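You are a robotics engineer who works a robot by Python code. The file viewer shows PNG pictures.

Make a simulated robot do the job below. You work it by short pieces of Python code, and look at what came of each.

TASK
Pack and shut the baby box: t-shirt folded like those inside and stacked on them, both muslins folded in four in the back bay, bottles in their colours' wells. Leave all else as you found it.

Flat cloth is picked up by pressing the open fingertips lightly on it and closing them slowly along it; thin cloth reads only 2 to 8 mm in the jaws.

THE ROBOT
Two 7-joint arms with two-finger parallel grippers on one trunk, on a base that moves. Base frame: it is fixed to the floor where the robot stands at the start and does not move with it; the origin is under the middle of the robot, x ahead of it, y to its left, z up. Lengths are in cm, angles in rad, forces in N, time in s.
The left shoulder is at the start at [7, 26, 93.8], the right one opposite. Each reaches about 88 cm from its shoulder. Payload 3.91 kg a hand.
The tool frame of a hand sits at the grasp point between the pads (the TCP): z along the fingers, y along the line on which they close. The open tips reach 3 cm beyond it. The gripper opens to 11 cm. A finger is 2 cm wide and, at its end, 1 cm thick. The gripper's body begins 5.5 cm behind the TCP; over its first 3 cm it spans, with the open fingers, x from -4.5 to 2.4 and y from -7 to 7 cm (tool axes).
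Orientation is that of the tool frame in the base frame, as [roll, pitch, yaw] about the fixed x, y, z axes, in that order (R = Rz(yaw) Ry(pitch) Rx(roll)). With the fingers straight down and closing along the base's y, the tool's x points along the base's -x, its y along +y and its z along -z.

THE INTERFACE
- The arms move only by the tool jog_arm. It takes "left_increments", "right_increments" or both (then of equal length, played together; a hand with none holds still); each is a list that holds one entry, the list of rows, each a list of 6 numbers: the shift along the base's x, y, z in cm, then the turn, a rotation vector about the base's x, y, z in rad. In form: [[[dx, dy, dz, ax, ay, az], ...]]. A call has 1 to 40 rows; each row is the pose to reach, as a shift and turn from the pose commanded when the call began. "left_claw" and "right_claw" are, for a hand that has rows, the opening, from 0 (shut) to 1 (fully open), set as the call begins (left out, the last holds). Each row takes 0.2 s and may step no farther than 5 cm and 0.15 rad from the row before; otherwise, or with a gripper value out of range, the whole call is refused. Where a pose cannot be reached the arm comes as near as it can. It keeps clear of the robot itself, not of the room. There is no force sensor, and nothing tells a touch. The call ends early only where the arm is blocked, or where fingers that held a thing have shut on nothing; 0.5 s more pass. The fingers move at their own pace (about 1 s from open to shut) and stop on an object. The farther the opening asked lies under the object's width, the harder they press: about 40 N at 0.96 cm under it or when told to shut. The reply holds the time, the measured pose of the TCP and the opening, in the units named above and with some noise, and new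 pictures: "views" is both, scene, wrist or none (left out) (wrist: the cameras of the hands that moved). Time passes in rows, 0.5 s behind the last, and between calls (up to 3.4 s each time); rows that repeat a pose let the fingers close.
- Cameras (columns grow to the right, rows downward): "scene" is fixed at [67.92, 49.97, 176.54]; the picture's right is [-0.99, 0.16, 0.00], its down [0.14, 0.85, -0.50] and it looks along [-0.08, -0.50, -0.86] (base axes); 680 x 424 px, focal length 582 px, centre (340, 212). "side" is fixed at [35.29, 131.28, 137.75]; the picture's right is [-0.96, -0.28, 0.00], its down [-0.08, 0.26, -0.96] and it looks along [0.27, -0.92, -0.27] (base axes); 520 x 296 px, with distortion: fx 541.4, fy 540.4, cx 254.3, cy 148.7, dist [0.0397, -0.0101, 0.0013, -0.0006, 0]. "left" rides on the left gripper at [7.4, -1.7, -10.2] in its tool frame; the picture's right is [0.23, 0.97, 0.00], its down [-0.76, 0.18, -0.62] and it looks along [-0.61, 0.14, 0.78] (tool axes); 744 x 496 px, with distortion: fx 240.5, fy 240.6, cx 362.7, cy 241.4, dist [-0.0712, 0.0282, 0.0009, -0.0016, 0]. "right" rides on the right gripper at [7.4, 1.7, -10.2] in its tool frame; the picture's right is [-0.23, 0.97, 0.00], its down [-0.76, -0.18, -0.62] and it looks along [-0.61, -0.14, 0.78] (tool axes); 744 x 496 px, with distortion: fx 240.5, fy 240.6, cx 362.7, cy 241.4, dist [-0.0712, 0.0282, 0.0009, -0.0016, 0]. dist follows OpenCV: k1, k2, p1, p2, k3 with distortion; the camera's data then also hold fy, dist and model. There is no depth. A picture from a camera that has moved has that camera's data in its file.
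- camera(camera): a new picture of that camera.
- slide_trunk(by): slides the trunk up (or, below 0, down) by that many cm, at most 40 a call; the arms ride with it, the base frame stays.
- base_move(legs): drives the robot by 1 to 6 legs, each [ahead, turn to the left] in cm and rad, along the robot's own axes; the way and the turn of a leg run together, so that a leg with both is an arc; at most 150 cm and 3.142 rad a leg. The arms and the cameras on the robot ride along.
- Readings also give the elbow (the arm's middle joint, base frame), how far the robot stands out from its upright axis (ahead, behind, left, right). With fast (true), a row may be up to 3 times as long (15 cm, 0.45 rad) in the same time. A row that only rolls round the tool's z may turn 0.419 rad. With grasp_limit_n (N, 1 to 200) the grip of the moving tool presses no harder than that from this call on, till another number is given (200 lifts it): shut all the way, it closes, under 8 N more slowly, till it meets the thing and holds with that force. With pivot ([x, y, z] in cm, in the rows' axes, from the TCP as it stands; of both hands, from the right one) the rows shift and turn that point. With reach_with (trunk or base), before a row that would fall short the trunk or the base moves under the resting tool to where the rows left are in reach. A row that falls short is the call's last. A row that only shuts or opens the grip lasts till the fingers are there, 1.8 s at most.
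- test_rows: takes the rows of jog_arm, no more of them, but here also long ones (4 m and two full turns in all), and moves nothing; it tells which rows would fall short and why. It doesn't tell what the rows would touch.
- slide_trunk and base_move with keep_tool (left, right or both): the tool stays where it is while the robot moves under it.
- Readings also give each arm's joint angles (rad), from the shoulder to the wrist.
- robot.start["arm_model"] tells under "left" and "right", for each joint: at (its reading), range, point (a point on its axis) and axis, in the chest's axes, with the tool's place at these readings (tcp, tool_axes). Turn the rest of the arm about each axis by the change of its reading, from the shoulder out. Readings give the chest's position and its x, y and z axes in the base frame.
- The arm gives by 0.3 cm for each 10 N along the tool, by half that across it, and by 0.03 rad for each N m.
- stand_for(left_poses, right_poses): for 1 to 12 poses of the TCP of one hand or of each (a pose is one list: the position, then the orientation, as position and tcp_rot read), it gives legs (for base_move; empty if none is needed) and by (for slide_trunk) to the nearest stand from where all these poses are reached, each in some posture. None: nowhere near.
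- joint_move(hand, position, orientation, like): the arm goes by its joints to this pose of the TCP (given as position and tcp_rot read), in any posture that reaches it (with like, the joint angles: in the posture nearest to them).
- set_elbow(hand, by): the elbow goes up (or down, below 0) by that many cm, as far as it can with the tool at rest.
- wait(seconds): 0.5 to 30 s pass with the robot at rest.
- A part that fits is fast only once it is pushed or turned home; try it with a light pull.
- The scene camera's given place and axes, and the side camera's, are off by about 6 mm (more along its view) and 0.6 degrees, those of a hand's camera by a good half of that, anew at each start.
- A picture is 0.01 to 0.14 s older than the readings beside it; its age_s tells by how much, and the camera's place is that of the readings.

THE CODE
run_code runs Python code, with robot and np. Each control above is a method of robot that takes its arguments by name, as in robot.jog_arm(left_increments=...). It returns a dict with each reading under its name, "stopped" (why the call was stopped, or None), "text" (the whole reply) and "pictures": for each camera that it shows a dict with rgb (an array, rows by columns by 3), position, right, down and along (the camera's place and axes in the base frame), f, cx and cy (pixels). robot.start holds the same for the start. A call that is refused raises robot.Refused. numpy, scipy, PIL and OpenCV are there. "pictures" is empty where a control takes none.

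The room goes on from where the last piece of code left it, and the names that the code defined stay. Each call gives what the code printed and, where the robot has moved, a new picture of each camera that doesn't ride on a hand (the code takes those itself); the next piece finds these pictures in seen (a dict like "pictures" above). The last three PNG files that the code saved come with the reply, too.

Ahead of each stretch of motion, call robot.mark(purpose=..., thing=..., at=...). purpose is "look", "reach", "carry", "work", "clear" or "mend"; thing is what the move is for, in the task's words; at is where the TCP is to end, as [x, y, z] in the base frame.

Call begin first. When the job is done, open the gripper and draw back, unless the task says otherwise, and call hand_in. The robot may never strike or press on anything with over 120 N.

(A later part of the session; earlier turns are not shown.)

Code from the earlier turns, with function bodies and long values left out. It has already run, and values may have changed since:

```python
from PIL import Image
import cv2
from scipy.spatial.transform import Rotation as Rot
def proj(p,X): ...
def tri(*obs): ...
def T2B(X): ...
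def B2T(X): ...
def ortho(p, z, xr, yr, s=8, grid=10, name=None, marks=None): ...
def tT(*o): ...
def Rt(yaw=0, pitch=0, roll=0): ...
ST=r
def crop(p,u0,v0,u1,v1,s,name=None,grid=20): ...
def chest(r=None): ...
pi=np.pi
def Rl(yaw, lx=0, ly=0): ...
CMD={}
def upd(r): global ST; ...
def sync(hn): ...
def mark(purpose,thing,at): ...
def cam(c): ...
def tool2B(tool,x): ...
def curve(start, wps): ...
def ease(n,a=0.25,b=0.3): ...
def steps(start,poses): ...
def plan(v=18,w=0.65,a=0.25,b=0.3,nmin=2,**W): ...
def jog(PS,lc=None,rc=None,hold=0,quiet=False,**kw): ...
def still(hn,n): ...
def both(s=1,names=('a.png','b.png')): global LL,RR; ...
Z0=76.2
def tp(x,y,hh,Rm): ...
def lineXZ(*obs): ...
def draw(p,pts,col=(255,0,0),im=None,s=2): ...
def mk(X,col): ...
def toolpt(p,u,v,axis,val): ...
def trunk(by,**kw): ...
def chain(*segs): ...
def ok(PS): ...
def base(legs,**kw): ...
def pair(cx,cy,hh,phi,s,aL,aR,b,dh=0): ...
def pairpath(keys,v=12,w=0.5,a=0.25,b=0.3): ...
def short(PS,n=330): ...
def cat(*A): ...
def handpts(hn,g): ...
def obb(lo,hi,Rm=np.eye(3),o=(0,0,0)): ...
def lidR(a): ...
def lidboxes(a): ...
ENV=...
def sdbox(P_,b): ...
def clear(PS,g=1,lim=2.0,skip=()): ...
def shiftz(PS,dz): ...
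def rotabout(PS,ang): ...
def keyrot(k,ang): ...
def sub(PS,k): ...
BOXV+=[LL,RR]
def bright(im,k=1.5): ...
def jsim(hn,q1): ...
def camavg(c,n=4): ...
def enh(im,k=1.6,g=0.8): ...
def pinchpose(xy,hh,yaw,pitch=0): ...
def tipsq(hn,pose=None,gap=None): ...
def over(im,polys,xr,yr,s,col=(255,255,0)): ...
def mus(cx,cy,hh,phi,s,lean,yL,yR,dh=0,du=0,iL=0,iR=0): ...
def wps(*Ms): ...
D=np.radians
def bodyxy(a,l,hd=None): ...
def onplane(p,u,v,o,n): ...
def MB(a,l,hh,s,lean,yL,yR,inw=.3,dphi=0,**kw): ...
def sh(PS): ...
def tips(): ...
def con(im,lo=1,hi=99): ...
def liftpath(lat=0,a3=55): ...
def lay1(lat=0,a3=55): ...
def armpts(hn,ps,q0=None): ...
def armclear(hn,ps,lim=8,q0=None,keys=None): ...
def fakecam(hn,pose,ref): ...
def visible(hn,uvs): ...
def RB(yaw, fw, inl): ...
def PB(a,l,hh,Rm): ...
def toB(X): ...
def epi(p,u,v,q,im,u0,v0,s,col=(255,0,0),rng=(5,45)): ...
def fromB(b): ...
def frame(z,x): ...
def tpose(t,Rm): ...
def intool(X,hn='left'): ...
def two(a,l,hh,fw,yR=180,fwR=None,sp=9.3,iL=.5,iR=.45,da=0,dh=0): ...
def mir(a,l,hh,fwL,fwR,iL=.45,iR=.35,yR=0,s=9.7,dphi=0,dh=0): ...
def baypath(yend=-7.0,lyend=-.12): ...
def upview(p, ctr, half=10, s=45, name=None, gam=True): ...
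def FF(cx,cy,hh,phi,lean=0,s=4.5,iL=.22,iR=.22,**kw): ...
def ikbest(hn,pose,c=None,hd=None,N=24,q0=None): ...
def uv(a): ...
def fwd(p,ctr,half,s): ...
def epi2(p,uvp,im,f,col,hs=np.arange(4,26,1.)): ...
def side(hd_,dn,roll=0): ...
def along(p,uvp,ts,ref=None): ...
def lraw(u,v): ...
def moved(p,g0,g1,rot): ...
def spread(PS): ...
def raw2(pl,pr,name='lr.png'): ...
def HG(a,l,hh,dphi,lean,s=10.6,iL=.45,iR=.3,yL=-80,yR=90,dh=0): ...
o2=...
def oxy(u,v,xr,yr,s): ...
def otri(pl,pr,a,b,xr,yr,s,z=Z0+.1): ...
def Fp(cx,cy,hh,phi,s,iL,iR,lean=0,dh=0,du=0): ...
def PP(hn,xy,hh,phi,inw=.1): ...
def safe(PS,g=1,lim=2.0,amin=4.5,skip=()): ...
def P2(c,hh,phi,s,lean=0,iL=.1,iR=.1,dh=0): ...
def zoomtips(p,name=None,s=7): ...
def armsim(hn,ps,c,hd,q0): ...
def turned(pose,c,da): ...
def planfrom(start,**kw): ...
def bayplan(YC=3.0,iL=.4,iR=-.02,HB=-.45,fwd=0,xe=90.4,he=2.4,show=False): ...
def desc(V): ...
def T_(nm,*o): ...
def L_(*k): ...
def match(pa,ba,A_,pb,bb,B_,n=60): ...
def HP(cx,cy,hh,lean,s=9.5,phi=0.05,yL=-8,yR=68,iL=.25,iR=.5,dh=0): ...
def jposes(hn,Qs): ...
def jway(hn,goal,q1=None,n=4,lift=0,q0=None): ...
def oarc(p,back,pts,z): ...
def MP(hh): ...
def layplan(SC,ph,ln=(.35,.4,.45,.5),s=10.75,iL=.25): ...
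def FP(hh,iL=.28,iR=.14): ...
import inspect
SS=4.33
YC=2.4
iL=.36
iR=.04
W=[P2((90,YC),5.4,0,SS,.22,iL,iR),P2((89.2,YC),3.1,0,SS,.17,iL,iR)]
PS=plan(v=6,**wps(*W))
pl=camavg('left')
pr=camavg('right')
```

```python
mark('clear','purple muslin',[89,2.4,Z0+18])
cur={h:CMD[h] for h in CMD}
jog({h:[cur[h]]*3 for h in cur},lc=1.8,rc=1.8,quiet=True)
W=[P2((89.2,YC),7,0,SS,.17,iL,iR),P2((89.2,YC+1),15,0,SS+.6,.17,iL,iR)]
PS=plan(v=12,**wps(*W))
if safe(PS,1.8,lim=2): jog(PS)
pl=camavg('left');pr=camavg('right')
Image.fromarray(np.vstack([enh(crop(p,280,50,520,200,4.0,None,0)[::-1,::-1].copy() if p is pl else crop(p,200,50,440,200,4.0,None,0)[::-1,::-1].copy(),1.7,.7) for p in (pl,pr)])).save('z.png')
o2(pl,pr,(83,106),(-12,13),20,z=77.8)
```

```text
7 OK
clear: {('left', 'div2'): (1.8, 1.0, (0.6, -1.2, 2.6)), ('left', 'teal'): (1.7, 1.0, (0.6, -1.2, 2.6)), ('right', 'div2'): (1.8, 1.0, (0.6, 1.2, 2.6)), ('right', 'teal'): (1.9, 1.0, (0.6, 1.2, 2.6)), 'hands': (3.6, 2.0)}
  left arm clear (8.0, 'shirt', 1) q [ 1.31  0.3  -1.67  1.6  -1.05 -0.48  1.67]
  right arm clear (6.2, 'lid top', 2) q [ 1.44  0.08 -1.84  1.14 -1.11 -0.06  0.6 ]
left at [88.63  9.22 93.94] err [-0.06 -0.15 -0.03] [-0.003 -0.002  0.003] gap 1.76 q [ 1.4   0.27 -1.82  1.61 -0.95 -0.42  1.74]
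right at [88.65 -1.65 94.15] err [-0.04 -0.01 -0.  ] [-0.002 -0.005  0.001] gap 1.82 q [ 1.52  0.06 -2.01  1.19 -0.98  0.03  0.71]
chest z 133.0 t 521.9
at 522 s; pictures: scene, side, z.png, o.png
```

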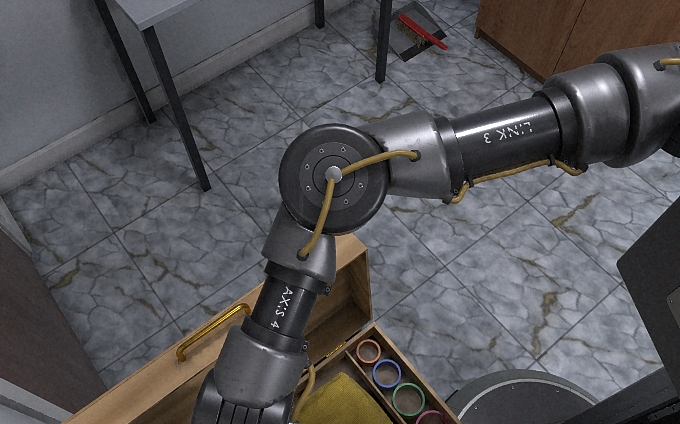

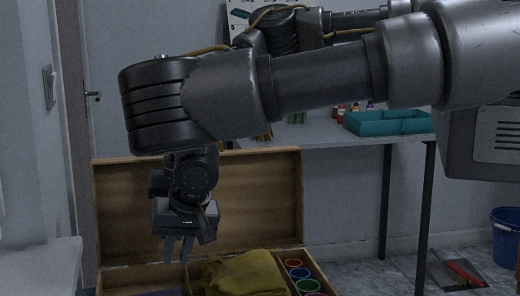

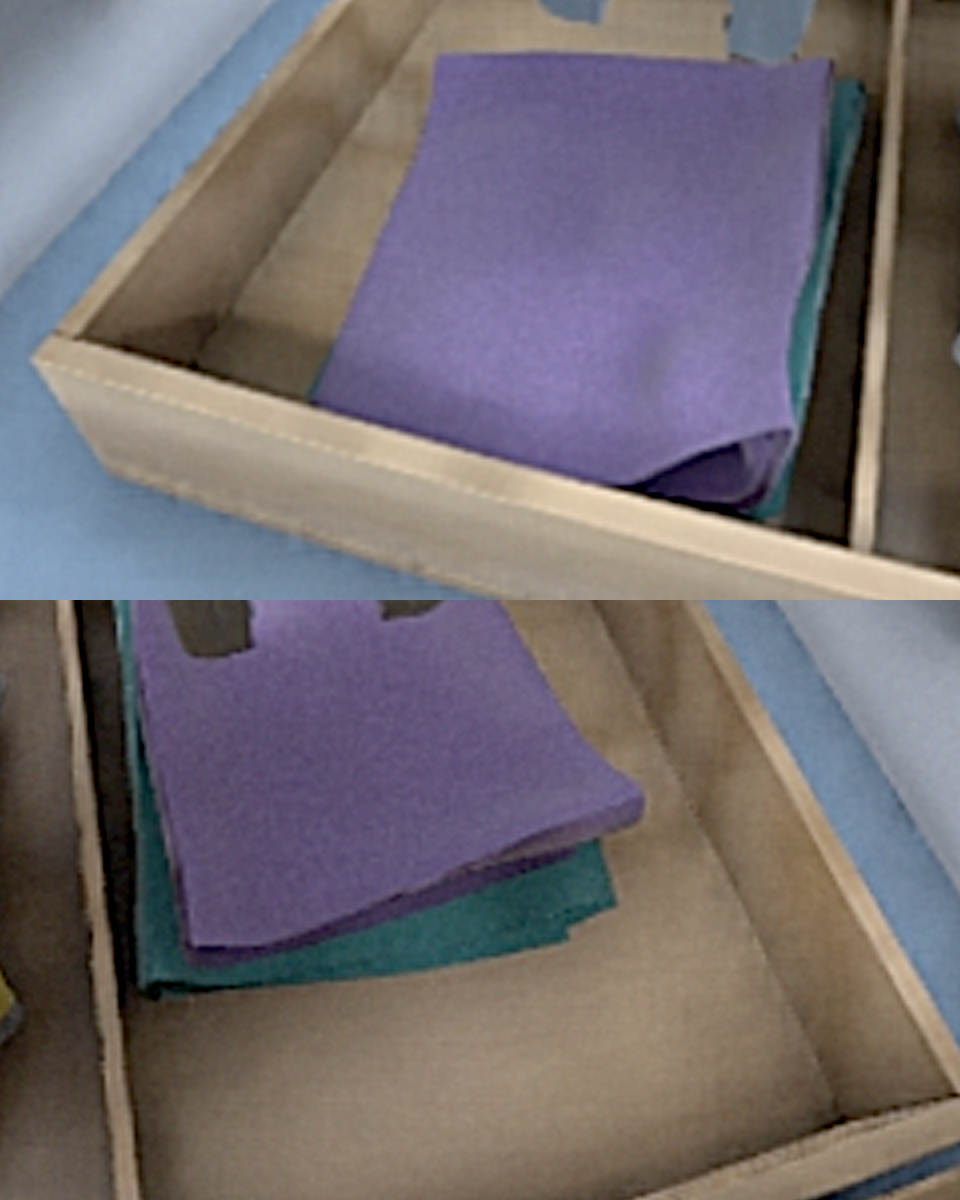

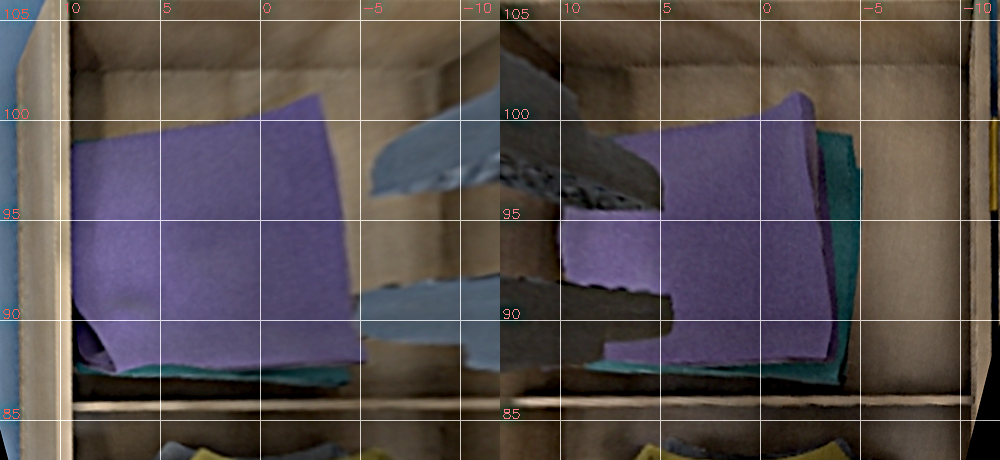

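```python
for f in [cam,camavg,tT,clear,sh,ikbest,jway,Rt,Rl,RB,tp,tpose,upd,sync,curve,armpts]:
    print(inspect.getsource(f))
print(type(BOXV),len(BOXV));print([ (B2T(np.array(p['position'])).round(1),p['rgb'].shape) for p in BOXV])
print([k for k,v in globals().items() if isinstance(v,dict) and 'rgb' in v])
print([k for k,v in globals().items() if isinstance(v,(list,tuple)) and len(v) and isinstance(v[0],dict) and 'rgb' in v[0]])
```

```text
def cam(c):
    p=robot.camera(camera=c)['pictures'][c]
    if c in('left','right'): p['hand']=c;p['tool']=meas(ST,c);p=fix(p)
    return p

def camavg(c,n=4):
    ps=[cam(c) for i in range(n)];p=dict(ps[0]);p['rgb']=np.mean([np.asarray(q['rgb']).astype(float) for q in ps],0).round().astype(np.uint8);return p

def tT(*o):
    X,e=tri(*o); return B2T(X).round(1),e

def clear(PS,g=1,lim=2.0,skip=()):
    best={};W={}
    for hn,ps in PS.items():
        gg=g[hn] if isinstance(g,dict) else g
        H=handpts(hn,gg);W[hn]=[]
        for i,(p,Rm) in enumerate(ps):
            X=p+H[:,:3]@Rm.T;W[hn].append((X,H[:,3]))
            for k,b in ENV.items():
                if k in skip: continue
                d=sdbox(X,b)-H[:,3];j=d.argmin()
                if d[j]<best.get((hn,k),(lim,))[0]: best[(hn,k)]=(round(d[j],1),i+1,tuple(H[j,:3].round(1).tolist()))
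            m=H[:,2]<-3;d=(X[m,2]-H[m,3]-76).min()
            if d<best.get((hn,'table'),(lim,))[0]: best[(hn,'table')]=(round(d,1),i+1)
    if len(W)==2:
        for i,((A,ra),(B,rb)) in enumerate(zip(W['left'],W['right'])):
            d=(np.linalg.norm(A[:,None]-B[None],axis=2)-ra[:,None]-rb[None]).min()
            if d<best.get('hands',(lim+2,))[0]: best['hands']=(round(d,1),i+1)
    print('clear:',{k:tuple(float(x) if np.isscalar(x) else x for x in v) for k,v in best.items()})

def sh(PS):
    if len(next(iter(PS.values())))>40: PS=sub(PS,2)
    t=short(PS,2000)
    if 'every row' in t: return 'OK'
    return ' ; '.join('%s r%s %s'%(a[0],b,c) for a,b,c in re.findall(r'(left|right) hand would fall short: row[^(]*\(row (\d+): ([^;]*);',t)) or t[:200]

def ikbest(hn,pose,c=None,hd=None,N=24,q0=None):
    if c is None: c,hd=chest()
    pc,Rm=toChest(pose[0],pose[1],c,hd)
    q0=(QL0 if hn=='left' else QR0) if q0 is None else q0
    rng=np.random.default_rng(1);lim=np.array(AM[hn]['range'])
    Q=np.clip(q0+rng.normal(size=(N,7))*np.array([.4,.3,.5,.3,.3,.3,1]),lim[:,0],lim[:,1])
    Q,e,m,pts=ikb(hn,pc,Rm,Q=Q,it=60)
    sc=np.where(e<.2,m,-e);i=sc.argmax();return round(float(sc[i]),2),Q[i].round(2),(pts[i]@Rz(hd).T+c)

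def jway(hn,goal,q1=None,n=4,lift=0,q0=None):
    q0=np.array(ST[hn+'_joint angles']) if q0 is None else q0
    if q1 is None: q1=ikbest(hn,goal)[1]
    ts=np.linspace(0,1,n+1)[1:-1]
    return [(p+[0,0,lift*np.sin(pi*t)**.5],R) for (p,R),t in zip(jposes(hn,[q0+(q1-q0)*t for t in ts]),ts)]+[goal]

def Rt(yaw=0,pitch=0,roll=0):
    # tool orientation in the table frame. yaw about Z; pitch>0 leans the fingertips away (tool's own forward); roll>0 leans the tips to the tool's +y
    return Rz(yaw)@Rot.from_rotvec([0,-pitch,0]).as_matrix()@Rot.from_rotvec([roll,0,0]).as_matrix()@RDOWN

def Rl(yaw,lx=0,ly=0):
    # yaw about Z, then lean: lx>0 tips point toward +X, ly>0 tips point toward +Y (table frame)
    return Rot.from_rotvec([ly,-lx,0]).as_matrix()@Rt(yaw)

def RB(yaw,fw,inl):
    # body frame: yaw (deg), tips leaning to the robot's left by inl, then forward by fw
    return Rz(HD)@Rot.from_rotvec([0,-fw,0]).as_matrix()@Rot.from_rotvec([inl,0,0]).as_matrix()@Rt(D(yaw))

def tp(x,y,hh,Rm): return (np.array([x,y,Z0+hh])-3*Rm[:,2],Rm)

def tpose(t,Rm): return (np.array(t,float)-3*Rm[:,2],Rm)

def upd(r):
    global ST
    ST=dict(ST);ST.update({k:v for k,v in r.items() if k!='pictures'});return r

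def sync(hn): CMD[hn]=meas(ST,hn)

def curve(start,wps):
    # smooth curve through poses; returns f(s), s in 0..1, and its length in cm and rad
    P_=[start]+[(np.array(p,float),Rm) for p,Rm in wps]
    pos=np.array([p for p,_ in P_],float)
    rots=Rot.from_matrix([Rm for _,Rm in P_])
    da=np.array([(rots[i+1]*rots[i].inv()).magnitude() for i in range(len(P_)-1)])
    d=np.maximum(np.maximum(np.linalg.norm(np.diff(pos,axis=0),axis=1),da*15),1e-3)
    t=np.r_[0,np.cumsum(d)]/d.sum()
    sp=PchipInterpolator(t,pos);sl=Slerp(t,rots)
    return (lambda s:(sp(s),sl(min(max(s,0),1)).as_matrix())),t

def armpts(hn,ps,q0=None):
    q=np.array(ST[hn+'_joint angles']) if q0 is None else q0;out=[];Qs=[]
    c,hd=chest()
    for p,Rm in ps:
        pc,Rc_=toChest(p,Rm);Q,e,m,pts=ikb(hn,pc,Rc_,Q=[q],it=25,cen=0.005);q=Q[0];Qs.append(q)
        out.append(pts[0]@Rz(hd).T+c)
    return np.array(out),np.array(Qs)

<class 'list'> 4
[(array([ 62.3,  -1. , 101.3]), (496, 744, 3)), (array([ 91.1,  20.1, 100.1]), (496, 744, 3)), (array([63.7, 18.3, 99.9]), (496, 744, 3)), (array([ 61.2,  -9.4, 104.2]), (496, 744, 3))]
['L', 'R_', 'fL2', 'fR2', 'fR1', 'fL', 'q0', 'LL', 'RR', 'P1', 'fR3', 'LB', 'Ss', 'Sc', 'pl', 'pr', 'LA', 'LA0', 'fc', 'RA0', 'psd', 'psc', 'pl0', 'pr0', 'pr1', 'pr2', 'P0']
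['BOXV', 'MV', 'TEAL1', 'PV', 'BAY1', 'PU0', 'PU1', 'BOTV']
at 522 s; pictures: none, as the robot has not moved
```

```python
ims=[enh(ortho(p,78.7,(56,68),(-13,13),s=36,grid=2),1.6,.7) for p in (BOXV[0],BOXV[2],BOXV[3])]
Image.fromarray(np.vstack(ims)).save('w.png')
sc=camavg('scene',6)
Image.fromarray(enh(ortho(sc,78.7,(56,68),(-13,13),s=36,grid=2),1.6,.7)).save('w2.png')
```

```text
at 522 s; pictures: w.png, w2.png
```

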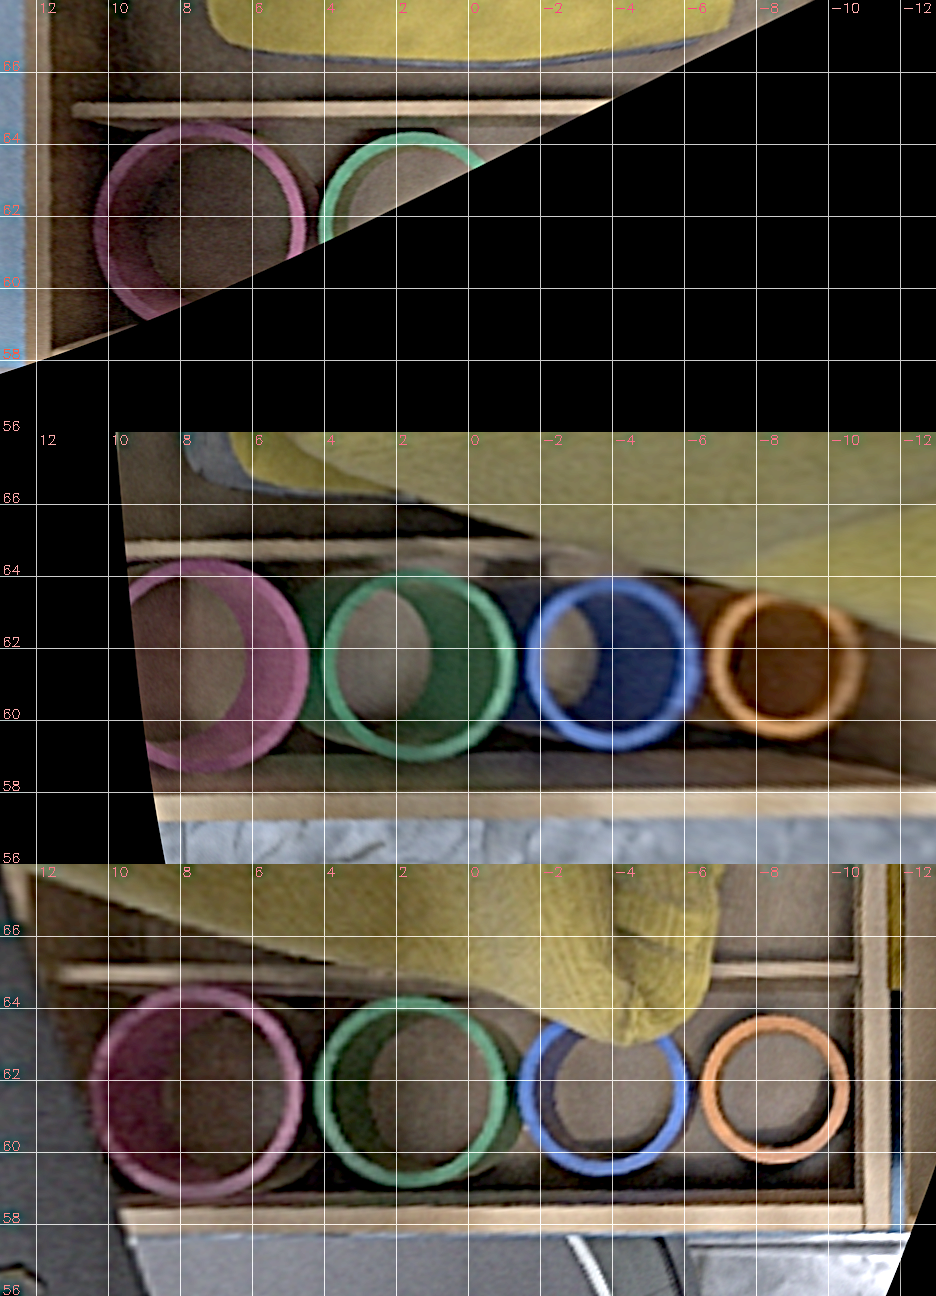

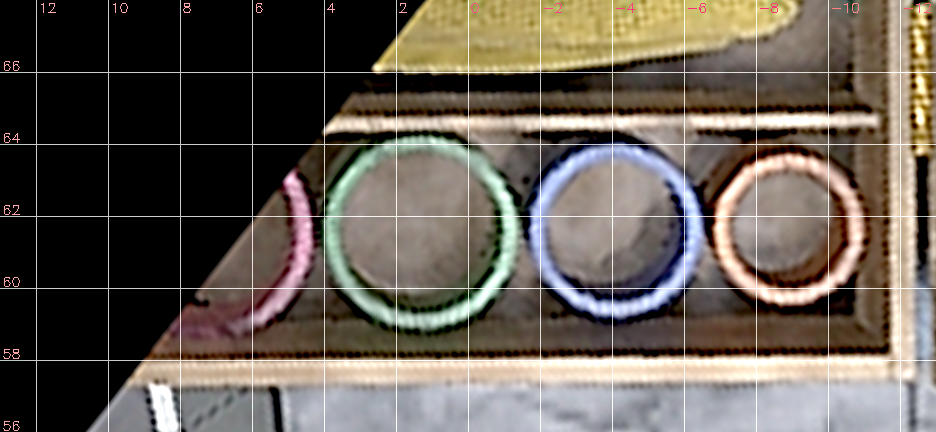

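```python
BOT={'orange':[100.1,47.9],'green':[97.6,59.9],'pink':[97.4,74.9],'blue':[68.3,77.6]}
ALLV=[]
for k in ['MV','TEAL1','PV','PU0','PU1','BOTV']:
    for i,p in enumerate(globals()[k]): ALLV.append((k+str(i),p))
for k in ['L','R_','LL','RR','LA','LA0','RA0','pl0','pr0','pr1','pr2','P0','P1','LB']:
    p=globals()[k]
    if 'hand' in p: ALLV.append((k,p))
rows=[]
for b,xy in BOT.items():
    c=[]
    for n,p in ALLV:
        P=np.r_[xy,80];u=proj(p,T2B(P))[0];d=np.linalg.norm(B2T(np.array(p['position']))-P)
        if 15<u[0]<730 and 15<u[1]<480 and (u[1]<250 or abs(u[0]-365)>230): c.append((d,n,p))
    c.sort(key=lambda x:x[0]);print(b,[(n,round(d)) for d,n,p in c[:8]])
    r=[upview(p,np.r_[xy,80],6,16)[0] for d,n,p in c[:6]]
    while len(r)<6: r.append(np.zeros((192,192,3),np.uint8))
    rows.append(np.hstack(r))
Image.fromarray(np.vstack(rows)).save('b.png')
```

```text
orange [('TEAL11', 29), ('pr2', 34), ('pl0', 39), ('PV0', 39), ('P0', 39), ('MV1', 40), ('pr1', 42), ('RR', 43)]
green [('PU11', 25), ('PU01', 28), ('PU10', 32), ('PV0', 32), ('P0', 32), ('pl0', 35), ('LA', 36), ('LA0', 36)]
pink [('PV0', 31), ('P0', 31), ('BOTV1', 34), ('PU01', 35), ('pl0', 38), ('PU00', 38), ('MV0', 38), ('P1', 38)]
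blue [('PU11', 27), ('TEAL10', 31), ('BOTV1', 39), ('PU01', 40), ('pr2', 48), ('pr1', 52), ('pr0', 58)]
at 522 s; pictures: b.png
```

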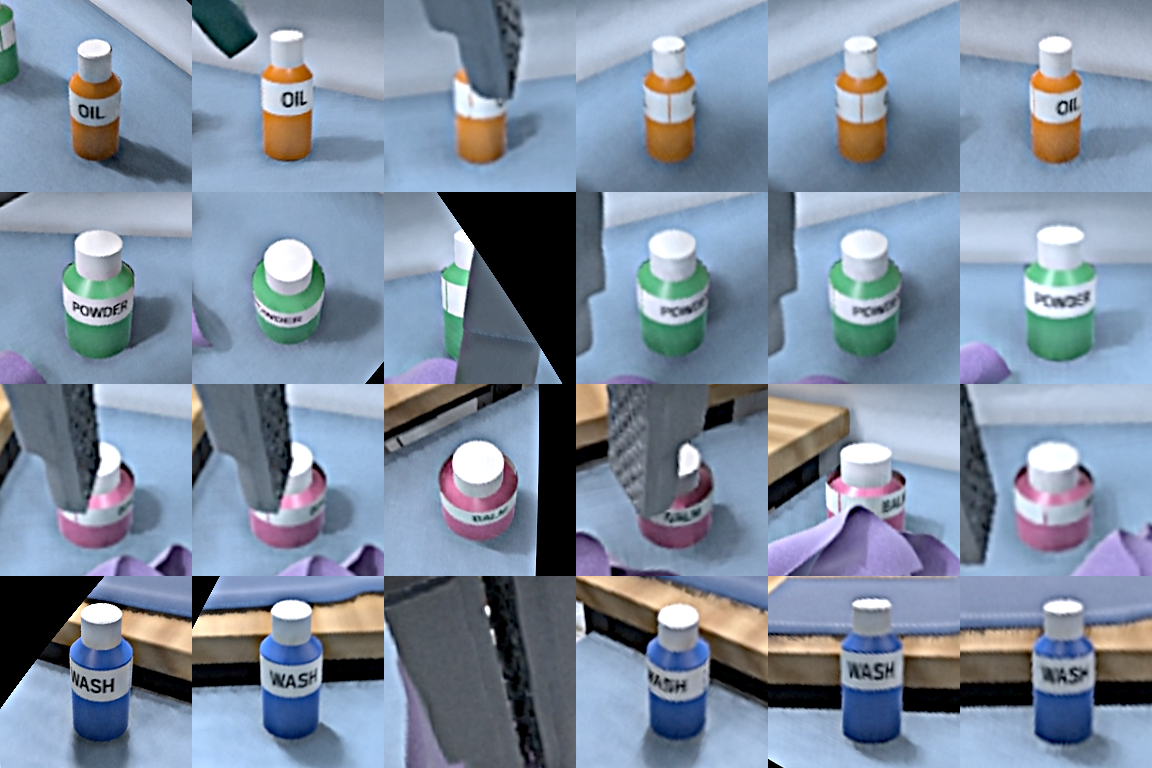

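```python
AV=dict(ALLV)
obs={'orange':[('TEAL11',95,48),('pr2',95,36),('PV0',93,44),('MV1',95,44)],
'green':[('PU11',99,50),('PU01',96,68),('PV0',96,49),('pl0',100,43)],
'pink':[('BOTV1',94,78),('pl0',98,69),('PU00',93,73)],
'blue':[('PU11',102,37),('TEAL10',100,33),('PU01',103,39),('pr2',104,29),('pr1',103,31)]}
BM={}
for b,o in obs.items():
    oo=[(AV[n],*upview(AV[n],np.r_[BOT[b],80],6,16)[1](u,v)) for n,u,v in o]
    X,e=tri(*oo);print(b,B2T(X).round(2),e);BM[b]=B2T(X)
SHP={'orange':dict(r=1.5,rc=1.05,hc=2.0),'green':dict(r=2.08,rc=1.42,hc=2.0),'pink':dict(r=2.4,rc=1.6,hc=2.0),'blue':dict(r=1.78,rc=1.25,hc=2.0)}
def circ(c,r,n=48,ax=None):
    a=np.linspace(0,2*pi,n+1);P=np.c_[r*np.cos(a),r*np.sin(a),0*a]
    if ax is not None:
        ax=np.array(ax)/np.linalg.norm(ax);v=np.cross([0,0,1],ax);P=P@Rot.from_rotvec(v).as_matrix().T
    return P+c
def drawc(im,f,P,col,dots=True):
    for x in P:
        a=f(x);cv2.circle(im,(int(round(a[0]*4)),int(round(a[1]*4))),4,col,-1,cv2.LINE_AA,2)
def botview(p,b,top,z0=Z0,half=5.5,s=40,ctr=None,ax=None):
    S=SHP[b];top=np.array(top,float);a=np.array([0,0,1.]) if ax is None else np.array(ax)
    H=S.get('H',top[2]-z0);ctr=top-a*H/2 if ctr is None else ctr
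    im,_=upview(p,ctr,half,s);im=np.ascontiguousarray(im);f=fwd(p,ctr,half,s)
    drawc(im,f,circ(top,S['rc'],24,a),(255,0,0));drawc(im,f,circ(top-a*S['hc'],S['rc'],24,a),(255,0,0));drawc(im,f,circ(top-a*H,S['r'],32,a),(255,255,0))
    return im
Image.fromarray(np.vstack([np.hstack([botview(AV[n],b,BM[b],s=30) for n,_,_ in obs[b][:3]]) for b in obs])).save('b.png')
```

```text
orange [100.13  47.99  83.69] [0.16, 0.18, 0.09, 0.08]
green [97.57 59.77 83.53] [0.11, 0.09, 0.17, 0.11]
pink [97.43 74.99 81.78] [0.11, 0.19, 0.09]
blue [68.66 77.79 84.21] [0.09, 0.12, 0.07, 0.11, 0.08]
at 522 s; pictures: b.png
```

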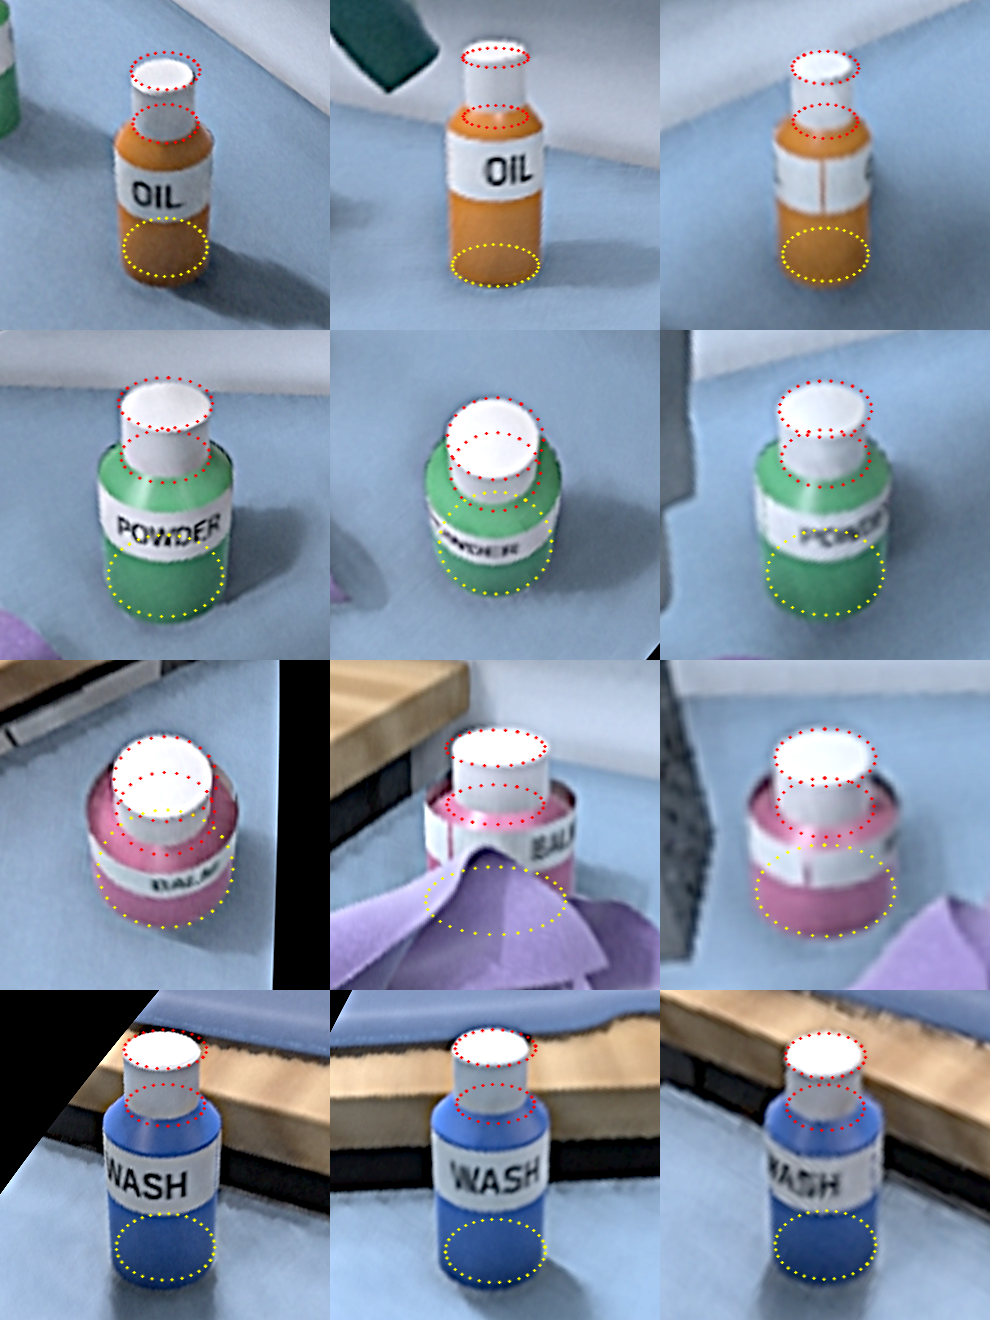

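```python
ZT=76.05;ZF=76.8;ZR=78.9
SHP={'orange':dict(r=1.55,rc=1.0,hc=1.8,H=7.6),'green':dict(r=2.12,rc=1.38,hc=1.75,H=7.45),'pink':dict(r=2.45,rc=1.55,hc=1.75,H=5.7),'blue':dict(r=1.8,rc=1.2,hc=1.8,H=8.15)}
WELL={'pink':np.array([61.65,7.5]),'green':np.array([61.65,1.55]),'blue':np.array([61.65,-3.8]),'orange':np.array([61.7,-8.55])}
WR={'pink':2.6,'green':2.28,'blue':1.98,'orange':1.7}
def gp(top,yaw,pitch,dz=0,dep=1.35):
    # tip centre dep under the cap top, on the bottle's axis
    R=Rt(D(yaw),pitch);return tpose(np.array(top,float)+[0,0,dz-dep]+np.r_[uv(D(yaw))*np.tan(pitch)*.6,0],R)
def wtop(b): return np.r_[WELL[b],ZF+SHP[b]['H']]
c0=chest()[0]
print(ST.keys())
for cz in (133,125):
  c=np.r_[c0[:2],cz]
  for hn,b,hp in (('right','orange',.45),('left','pink',.45),('right','green',.72),('left','blue',.72)):
    print(cz,hn,b)
    for pit in (.15,.35):
        print('   pit',pit,'pick',[(y,ikbest(hn,gp(BM[b],np.degrees(hp)+y,pit),c,hp,N=10)[0]) for y in (-60,-30,0,30,60)])
        print('           well',[(y,ikbest(hn,gp(wtop(b),np.degrees(-.9)+y,pit),c,-.9,N=10)[0]) for y in (-60,-30,0,30,60)])
```

```text
dict_keys(['stopped', 'text', 'time_s', 'left_position', 'left_tcp_rot', 'left_finger_gap', 'left_joint angles', 'left_elbow', 'right_position', 'right_tcp_rot', 'right_finger_gap', 'right_joint angles', 'right_elbow', 'trunk travel left (down, up)', 'robot x, y, heading', 'stands out', 'chest position', 'chest axes', 'pictures', "left joints allow a turn about the tool's z of", "right joints allow a turn about the tool's z of"])
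133 right orange
   pit 0.15 pick [(-60, 0.31), (-30, 0.38), (0, 0.3), (30, 0.35), (60, 0.39)]
           well [(-60, 0.1), (-30, -4.59), (0, 0.02), (30, 0.24), (60, 0.33)]
   pit 0.35 pick [(-60, 0.32), (-30, 0.43), (0, 0.44), (30, 0.52), (60, 0.53)]
           well [(-60, 0.06), (-30, 0.19), (0, -0.37), (30, 0.29), (60, 0.45)]
133 left pink
   pit 0.15 pick [(-60, -4.16), (-30, -3.3), (0, -3.18), (30, -3.77), (60, -5.12)]
           well [(-60, 0.28), (-30, 0.23), (0, 0.19), (30, 0.12), (60, 0.19)]
   pit 0.35 pick [(-60, -2.45), (-30, -0.21), (0, 0.25), (30, -1.66), (60, -4.65)]
           well [(-60, 0.39), (-30, 0.44), (0, 0.31), (30, 0.11), (60, 0.08)]
133 right green
   pit 0.15 pick [(-60, 0.42), (-30, 0.34), (0, 0.3), (30, 0.37), (60, 0.39)]
           well [(-60, 0.04), (-30, 0.1), (0, -2.71), (30, 0.16), (60, 0.27)]
   pit 0.35 pick [(-60, 0.43), (-30, 0.54), (0, 0.43), (30, 0.54), (60, 0.54)]
           well [(-60, -0.58), (-30, 0.1), (0, -3.4), (30, 0.14), (60, 0.36)]
133 left blue
   pit 0.15 pick [(-60, 0.36), (-30, 0.31), (0, 0.28), (30, 0.25), (60, 0.36)]
           well [(-60, 0.29), (-30, 0.21), (0, 0.18), (30, 0.12), (60, 0.19)]
   pit 0.35 pick [(-60, 0.46), (-30, 0.39), (0, 0.43), (30, 0.35), (60, 0.23)]
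           well [(-60, 0.38), (-30, 0.34), (0, 0.29), (30, 0.14), (60, 0.03)]
125 right orange
   pit 0.15 pick [(-60, 0.26), (-30, 0.02), (0, 0.18), (30, 0.28), (60, 0.32)]
           well [(-60, -4.04), (-30, -8.51), (0, -2.19), (30, 0.24), (60, 0.32)]
   pit 0.35 pick [(-60, 0.23), (-30, 0.28), (0, 0.21), (30, 0.39), (60, 0.45)]
           well [(-60, -4.53), (-30, -1.4), (0, -3.52), (30, 0.25), (60, 0.39)]
125 left pink
   pit 0.15 pick [(-60, -1.19), (-30, 0.11), (0, 0.19), (30, -0.76), (60, -2.18)]
           well [(-60, 0.28), (-30, -0.71), (0, -2.57), (30, -3.66), (60, 0.22)]
   pit 0.35 pick [(-60, 0.33), (-30, 0.44), (0, 0.43), (30, 0.33), (60, -1.53)]
           well [(-60, 0.25), (-30, 0.18), (0, 0.04), (30, -3.94), (60, 0.06)]
125 right green
   pit 0.15 pick [(-60, 0.22), (-30, 0.06), (0, 0.21), (30, 0.3), (60, 0.33)]
           well [(-60, -4.93), (-30, -3.93), (0, -5.94), (30, 0.0), (60, 0.28)]
   pit 0.35 pick [(-60, 0.22), (-30, 0.02), (0, 0.25), (30, 0.42), (60, 0.46)]
           well [(-60, -5.81), (-30, -4.28), (0, -7.05), (30, -0.78), (60, 0.33)]
125 left blue
   pit 0.15 pick [(-60, 0.34), (-30, 0.29), (0, 0.19), (30, 0.03), (60, 0.31)]
           well [(-60, 0.29), (-30, 0.15), (0, -2.29), (30, -3.66), (60, 0.18)]
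   pit 0.35 pick [(-60, 0.43), (-30, 0.35), (0, 0.22), (30, 0.12), (60, 0.21)]
           well [(-60, 0.35), (-30, 0.15), (0, 0.05), (30, -3.15), (60, 0.01)]
at 522 s; pictures: none, as the robot has not moved
```

```python
def hclear(hn,pose,g,skip=()):
    H=handpts(hn,g);X=pose[0]+H[:,:3]@pose[1].T;best=(99,)
    for k,b in ENV.items():
        if k in skip: continue
        d=(sdbox(X,b)-H[:,3]).min()
        if d<best[0]: best=(round(float(d),1),k)
    return best
def aclear(P):
    X=np.vstack([np.linspace(P[2],P[3],6),np.linspace(P[3],P[4],8),P[5],P[6]]);rad=np.r_[[6]*6,[5.5]*8,5.5,4.5]
    return min((round(float((sdbox(X,b)-rad).min()),1),k) for k,b in ENV.items())
c=np.r_[c0[:2],133]
lidk=[k for k in ENV if not k.startswith('lid')]
for hd in (-.72,):
  for pit in (.3,.45,.6):
    for y in (-90,-70,-50,-30,-10):
        ps=gp(wtop('orange'),y,pit);m,q,P=ikbest('right',ps,c,hd,N=12)
        print(hd,pit,y,m,hclear('right',ps,3.2,lidk),aclear(P),q,P[3].round(0))
```

```text
-0.72 0.3 -90 0.1 (2.6, 'lid hingewall') (5.5, 'lid near') [ 0.24  0.11 -0.67  1.81 -0.2  -1.91  1.68] [32. -3. 97.]
-0.72 0.3 -70 -4.86 (2.1, 'lid hingewall') (-1.5, 'lid near') [ 0.67  0.37 -1.12  1.73 -1.47 -1.1   3.  ] [ 35. -18. 105.]
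-0.72 0.3 -50 -1.63 (1.1, 'lid near') (1.3, 'lid near') [ 0.92  0.38 -1.45  1.8  -1.47 -0.9   3.  ] [ 39. -22. 111.]
-0.72 0.3 -30 0.2 (0.2, 'lid near') (2.7, 'lid near') [ 1.08  0.4  -1.7   1.87 -1.27 -0.81  2.75] [ 41. -24. 116.]
-0.72 0.3 -10 0.34 (-0.3, 'lid near') (1.4, 'lid near') [ 1.05  0.49 -1.64  1.89 -1.13 -0.74  2.23] [ 37. -25. 115.]
-0.72 0.45 -90 0.08 (2.6, 'lid near') (6.7, 'lid near') [ 0.34  0.2  -0.92  1.8  -0.16 -1.92  1.87] [32. -7. 98.]
-0.72 0.45 -70 0.22 (2.1, 'lid hingewall') (6.4, 'lid near') [ 0.26  0.24 -0.81  1.88 -0.4  -1.79  1.69] [29. -7. 98.]
-0.72 0.45 -50 -1.84 (1.8, 'lid hingewall') (1.8, 'lid near') [ 0.83  0.38 -1.42  1.85 -1.47 -1.14  3.  ] [ 38. -20. 109.]
-0.72 0.45 -30 0.18 (0.6, 'lid near') (2.2, 'lid near') [ 0.87  0.45 -1.48  1.93 -1.29 -1.08  2.6 ] [ 36. -22. 111.]
-0.72 0.45 -10 0.49 (-0.1, 'lid near') (2.0, 'lid near') [ 0.83  0.58 -1.43  1.96 -0.98 -0.92  1.94] [ 31. -24. 111.]
-0.72 0.6 -90 0.05 (2.6, 'lid near') (7.7, 'lid near') [ 0.48  0.25 -1.21  1.76 -0.06 -1.96  2.  ] [ 34. -11. 100.]
-0.72 0.6 -70 0.21 (2.1, 'lid hingewall') (7.4, 'lid near') [ 0.44  0.34 -1.17  1.88 -0.31 -1.79  1.92] [ 31. -12. 100.]
-0.72 0.6 -50 0.43 (1.8, 'lid hingewall') (7.0, 'lid near') [ 0.44  0.45 -1.17  1.96 -0.46 -1.57  1.79] [ 28. -15. 102.]
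-0.72 0.6 -30 0.51 (1.3, 'lid near') (5.7, 'lid near') [ 0.55  0.57 -1.27  2.01 -0.56 -1.3   1.71] [ 27. -19. 105.]
-0.72 0.6 -10 0.51 (-0.3, 'lid near') (3.7, 'lid near') [ 0.43  0.62 -1.05  2.   -0.64 -1.02  1.32] [ 23. -19. 104.]
at 522 s; pictures: none, as the robot has not moved
```

```python
for cz in (128,133):
  c=np.r_[c0[:2],cz]
  for hd in (-.7,-.8):
    for pit,y in ((.55,-40),(.55,-30),(.7,-45),(.7,-35),(.7,-25),(.85,-30)):
        ps=gp(wtop('orange'),y,pit);m,q,P=ikbest('right',ps,c,hd,N=12)
        print(cz,hd,pit,y,m,hclear('right',ps,3.2,lidk),aclear(P),q,P[3].round(0))
    for pit,y in ((.3,-60),(.3,-90),(.45,-60),(.45,-90),(.3,-120)):
        ps=gp(wtop('pink'),y,pit);m,q,P=ikbest('left',ps,c,hd,N=12)
        print('  L',cz,hd,pit,y,m,hclear('left',ps,4.1),aclear(P),q,P[3].round(0))
```

```text
128 -0.7 0.55 -40 -2.27 (1.7, 'lid hingewall') (2.3, 'lid near') [ 0.94  0.46 -1.52  2.07 -1.47 -1.15  3.  ] [ 38. -23. 107.]
128 -0.7 0.55 -30 -0.3 (1.0, 'lid near') (3.2, 'lid near') [ 1.05  0.44 -1.65  2.11 -1.47 -1.11  3.  ] [ 40. -24. 110.]
128 -0.7 0.7 -45 0.36 (1.8, 'lid hingewall') (7.5, 'lid near') [ 0.49  0.51 -1.2   2.13 -0.51 -1.64  1.83] [ 28. -18.  98.]
128 -0.7 0.7 -35 0.36 (1.6, 'lid hingewall') (7.1, 'lid near') [ 0.54  0.58 -1.23  2.15 -0.6  -1.49  1.82] [ 27. -20. 100.]
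128 -0.7 0.7 -25 0.34 (1.4, 'lid hingewall') (6.1, 'lid near') [ 0.68  0.68 -1.46  2.17 -0.33 -1.32  1.61] [ 27. -23. 104.]
128 -0.7 0.85 -30 0.21 (1.4, 'lid hingewall') (4.5, 'lid near') [ 1.31  0.31 -2.36  2.15 -0.58 -1.5   2.79] [ 46. -24. 117.]
  L 128 -0.7 0.3 -60 0.19 (0.3, 'boxF') (10.5, 'shirt') [ 0.12  0.06 -0.96  2.04 -0.15 -1.82  0.76] [64. 41. 91.]
  L 128 -0.7 0.3 -90 0.24 (0.2, 'boxF') (9.8, 'shirt') [-0.02 -0.02 -0.76  2.06  0.02 -1.77 -0.14] [58. 42. 90.]
  L 128 -0.7 0.45 -60 0.3 (0.3, 'boxF') (10.6, 'boxF') [ 0.23  0.19 -1.14  2.08 -0.27 -1.7   1.09] [69. 42. 92.]
  L 128 -0.7 0.45 -90 0.37 (0.1, 'boxF') (9.9, 'shirt') [-0.14 -0.03 -0.65  2.12 -0.08 -1.58 -0.17] [55. 45. 90.]
  L 128 -0.7 0.3 -120 0.36 (0.4, 'boxF') (9.1, 'shirt') [ 1.18  0.16 -1.83  1.99 -1.11 -0.59  1.86] [ 87.  25. 113.]
128 -0.8 0.55 -40 -1.49 (1.7, 'lid hingewall') (3.2, 'lid near') [ 1.02  0.33 -1.59  1.99 -1.47 -1.1   3.  ] [ 38. -22. 109.]
128 -0.8 0.55 -30 0.11 (1.0, 'lid near') (3.9, 'lid near') [ 1.13  0.34 -1.74  2.04 -1.33 -1.06  2.89] [ 39. -23. 112.]
128 -0.8 0.7 -45 0.41 (1.8, 'lid hingewall') (8.0, 'lid near') [ 0.53  0.42 -1.22  2.06 -0.53 -1.6   1.77] [ 27. -16.  98.]
128 -0.8 0.7 -35 0.43 (1.6, 'lid hingewall') (7.1, 'lid near') [ 0.57  0.49 -1.24  2.09 -0.6  -1.45  1.74] [ 26. -18.  99.]
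128 -0.8 0.7 -25 0.41 (1.4, 'lid hingewall') (6.1, 'lid near') [ 0.65  0.56 -1.33  2.1  -0.55 -1.27  1.65] [ 25. -20. 102.]
128 -0.8 0.85 -30 0.3 (1.4, 'lid hingewall') (7.7, 'lid near') [ 0.57  0.47 -1.72  2.06  1.17 -1.19  0.32] [ 26. -16.  98.]
  L 128 -0.8 0.3 -60 0.17 (0.3, 'boxF') (10.5, 'shirt') [ 0.12  0.14 -0.97  2.11 -0.07 -1.83  0.8 ] [67. 41. 91.]
  L 128 -0.8 0.3 -90 0.24 (0.2, 'boxF') (9.8, 'shirt') [-0.07  0.01 -0.69  2.13 -0.02 -1.77 -0.07] [59. 42. 90.]
  L 128 -0.8 0.45 -60 0.28 (0.3, 'boxF') (10.6, 'boxF') [ 0.24  0.26 -1.15  2.14 -0.23 -1.73  1.17] [72. 41. 92.]
  L 128 -0.8 0.45 -90 0.34 (0.1, 'boxF') (9.9, 'shirt') [-0.17  0.03 -0.61  2.18 -0.08 -1.58 -0.1 ] [57. 46. 90.]
  L 128 -0.8 0.3 -120 0.35 (0.4, 'boxF') (9.1, 'shirt') [ 1.18  0.24 -1.85  2.07 -1.11 -0.65  1.95] [ 88.  23. 113.]
133 -0.7 0.55 -40 0.52 (1.7, 'lid hingewall') (6.1, 'lid near') [ 0.29  0.43 -0.87  1.99 -0.73 -1.48  1.67] [ 26. -12. 100.]
133 -0.7 0.55 -30 0.52 (1.0, 'lid near') (4.7, 'lid near') [ 0.39  0.49 -0.95  2.   -0.95 -1.32  1.82] [ 26. -16. 102.]
133 -0.7 0.7 -45 0.48 (1.8, 'lid hingewall') (7.3, 'lid near') [ 0.77  0.52 -1.71  1.99 -0.23 -1.52  1.98] [ 33. -22. 108.]
133 -0.7 0.7 -35 0.49 (1.6, 'lid hingewall') (7.1, 'lid near') [ 0.9   0.55 -1.98  2.02  0.22 -1.38  1.63] [ 34. -24. 111.]
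133 -0.7 0.7 -25 0.48 (1.4, 'lid hingewall') (6.1, 'lid near') [ 0.42  0.63 -1.39  2.03  0.33 -1.18  0.88] [ 23. -18. 104.]
133 -0.7 0.85 -30 0.53 (1.4, 'lid hingewall') (7.7, 'lid near') [ 0.15  0.48 -1.22  1.98  0.88 -0.98  0.25] [ 21. -10.  99.]
  L 133 -0.7 0.3 -60 0.35 (0.3, 'boxF') (10.5, 'shirt') [ 0.13  0.12 -1.02  1.92 -0.14 -1.66  0.82] [65. 43. 96.]
  L 133 -0.7 0.3 -90 0.35 (0.2, 'boxF') (9.8, 'shirt') [-0.09 -0.05 -0.61  1.94 -0.34 -1.61  0.06] [56. 43. 95.]
  L 133 -0.7 0.45 -60 0.46 (0.3, 'boxF') (10.6, 'boxF') [ 0.35  0.25 -1.39  1.96 -0.03 -1.55  1.1 ] [73. 42. 98.]
  L 133 -0.7 0.45 -90 0.43 (0.1, 'boxF') (9.9, 'shirt') [-0.07  0.03 -0.56  1.96 -0.84 -1.4   0.54] [59. 45. 95.]
  L 133 -0.7 0.3 -120 0.38 (0.4, 'boxF') (9.1, 'shirt') [ 0.99  0.2  -1.74  1.85 -1.09 -0.67  1.62] [ 86.  29. 112.]
133 -0.8 0.55 -40 0.56 (1.7, 'lid hingewall') (6.2, 'lid near') [ 0.37  0.35 -0.94  1.92 -0.77 -1.45  1.67] [ 25. -11. 100.]
133 -0.8 0.55 -30 0.59 (1.0, 'lid near') (5.3, 'lid near') [ 0.41  0.4  -0.95  1.93 -0.87 -1.31  1.64] [ 25. -13. 101.]
133 -0.8 0.7 -45 0.53 (1.8, 'lid hingewall') (7.8, 'lid near') [ 0.77  0.44 -1.67  1.93 -0.29 -1.48  1.94] [ 30. -20. 107.]
133 -0.8 0.7 -35 0.56 (1.6, 'lid hingewall') (7.1, 'lid near') [ 0.76  0.5  -1.76  1.96  0.17 -1.33  1.42] [ 28. -21. 108.]
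133 -0.8 0.7 -25 0.54 (1.4, 'lid hingewall') (6.1, 'lid near') [ 0.48  0.55 -1.37  1.97  0.09 -1.17  1.02] [ 22. -17. 103.]
133 -0.8 0.85 -30 0.6 (1.4, 'lid hingewall') (7.7, 'lid near') [ 0.47  0.49 -1.61  1.92  0.87 -1.06  0.54] [ 23. -15. 102.]
  L 133 -0.8 0.3 -60 0.34 (0.3, 'boxF') (10.5, 'shirt') [ 0.11  0.18 -0.99  1.98 -0.13 -1.67  0.89] [67. 42. 96.]
  L 133 -0.8 0.3 -90 0.39 (0.2, 'boxF') (9.8, 'shirt') [-0.13 -0.01 -0.56  2.   -0.32 -1.61  0.09] [57. 43. 95.]
  L 133 -0.8 0.45 -60 0.43 (0.3, 'boxF') (10.6, 'boxF') [ 0.38  0.33 -1.42  2.01 -0.   -1.57  1.21] [76. 40. 99.]
  L 133 -0.8 0.45 -90 0.49 (0.1, 'boxF') (9.9, 'shirt') [-0.1   0.09 -0.53  2.02 -0.82 -1.4   0.6 ] [61. 45. 95.]
  L 133 -0.8 0.3 -120 0.38 (0.4, 'boxF') (9.1, 'shirt') [ 0.98  0.29 -1.74  1.93 -1.08 -0.72  1.69] [ 87.  27. 112.]
at 522 s; pictures: none, as the robot has not moved
```

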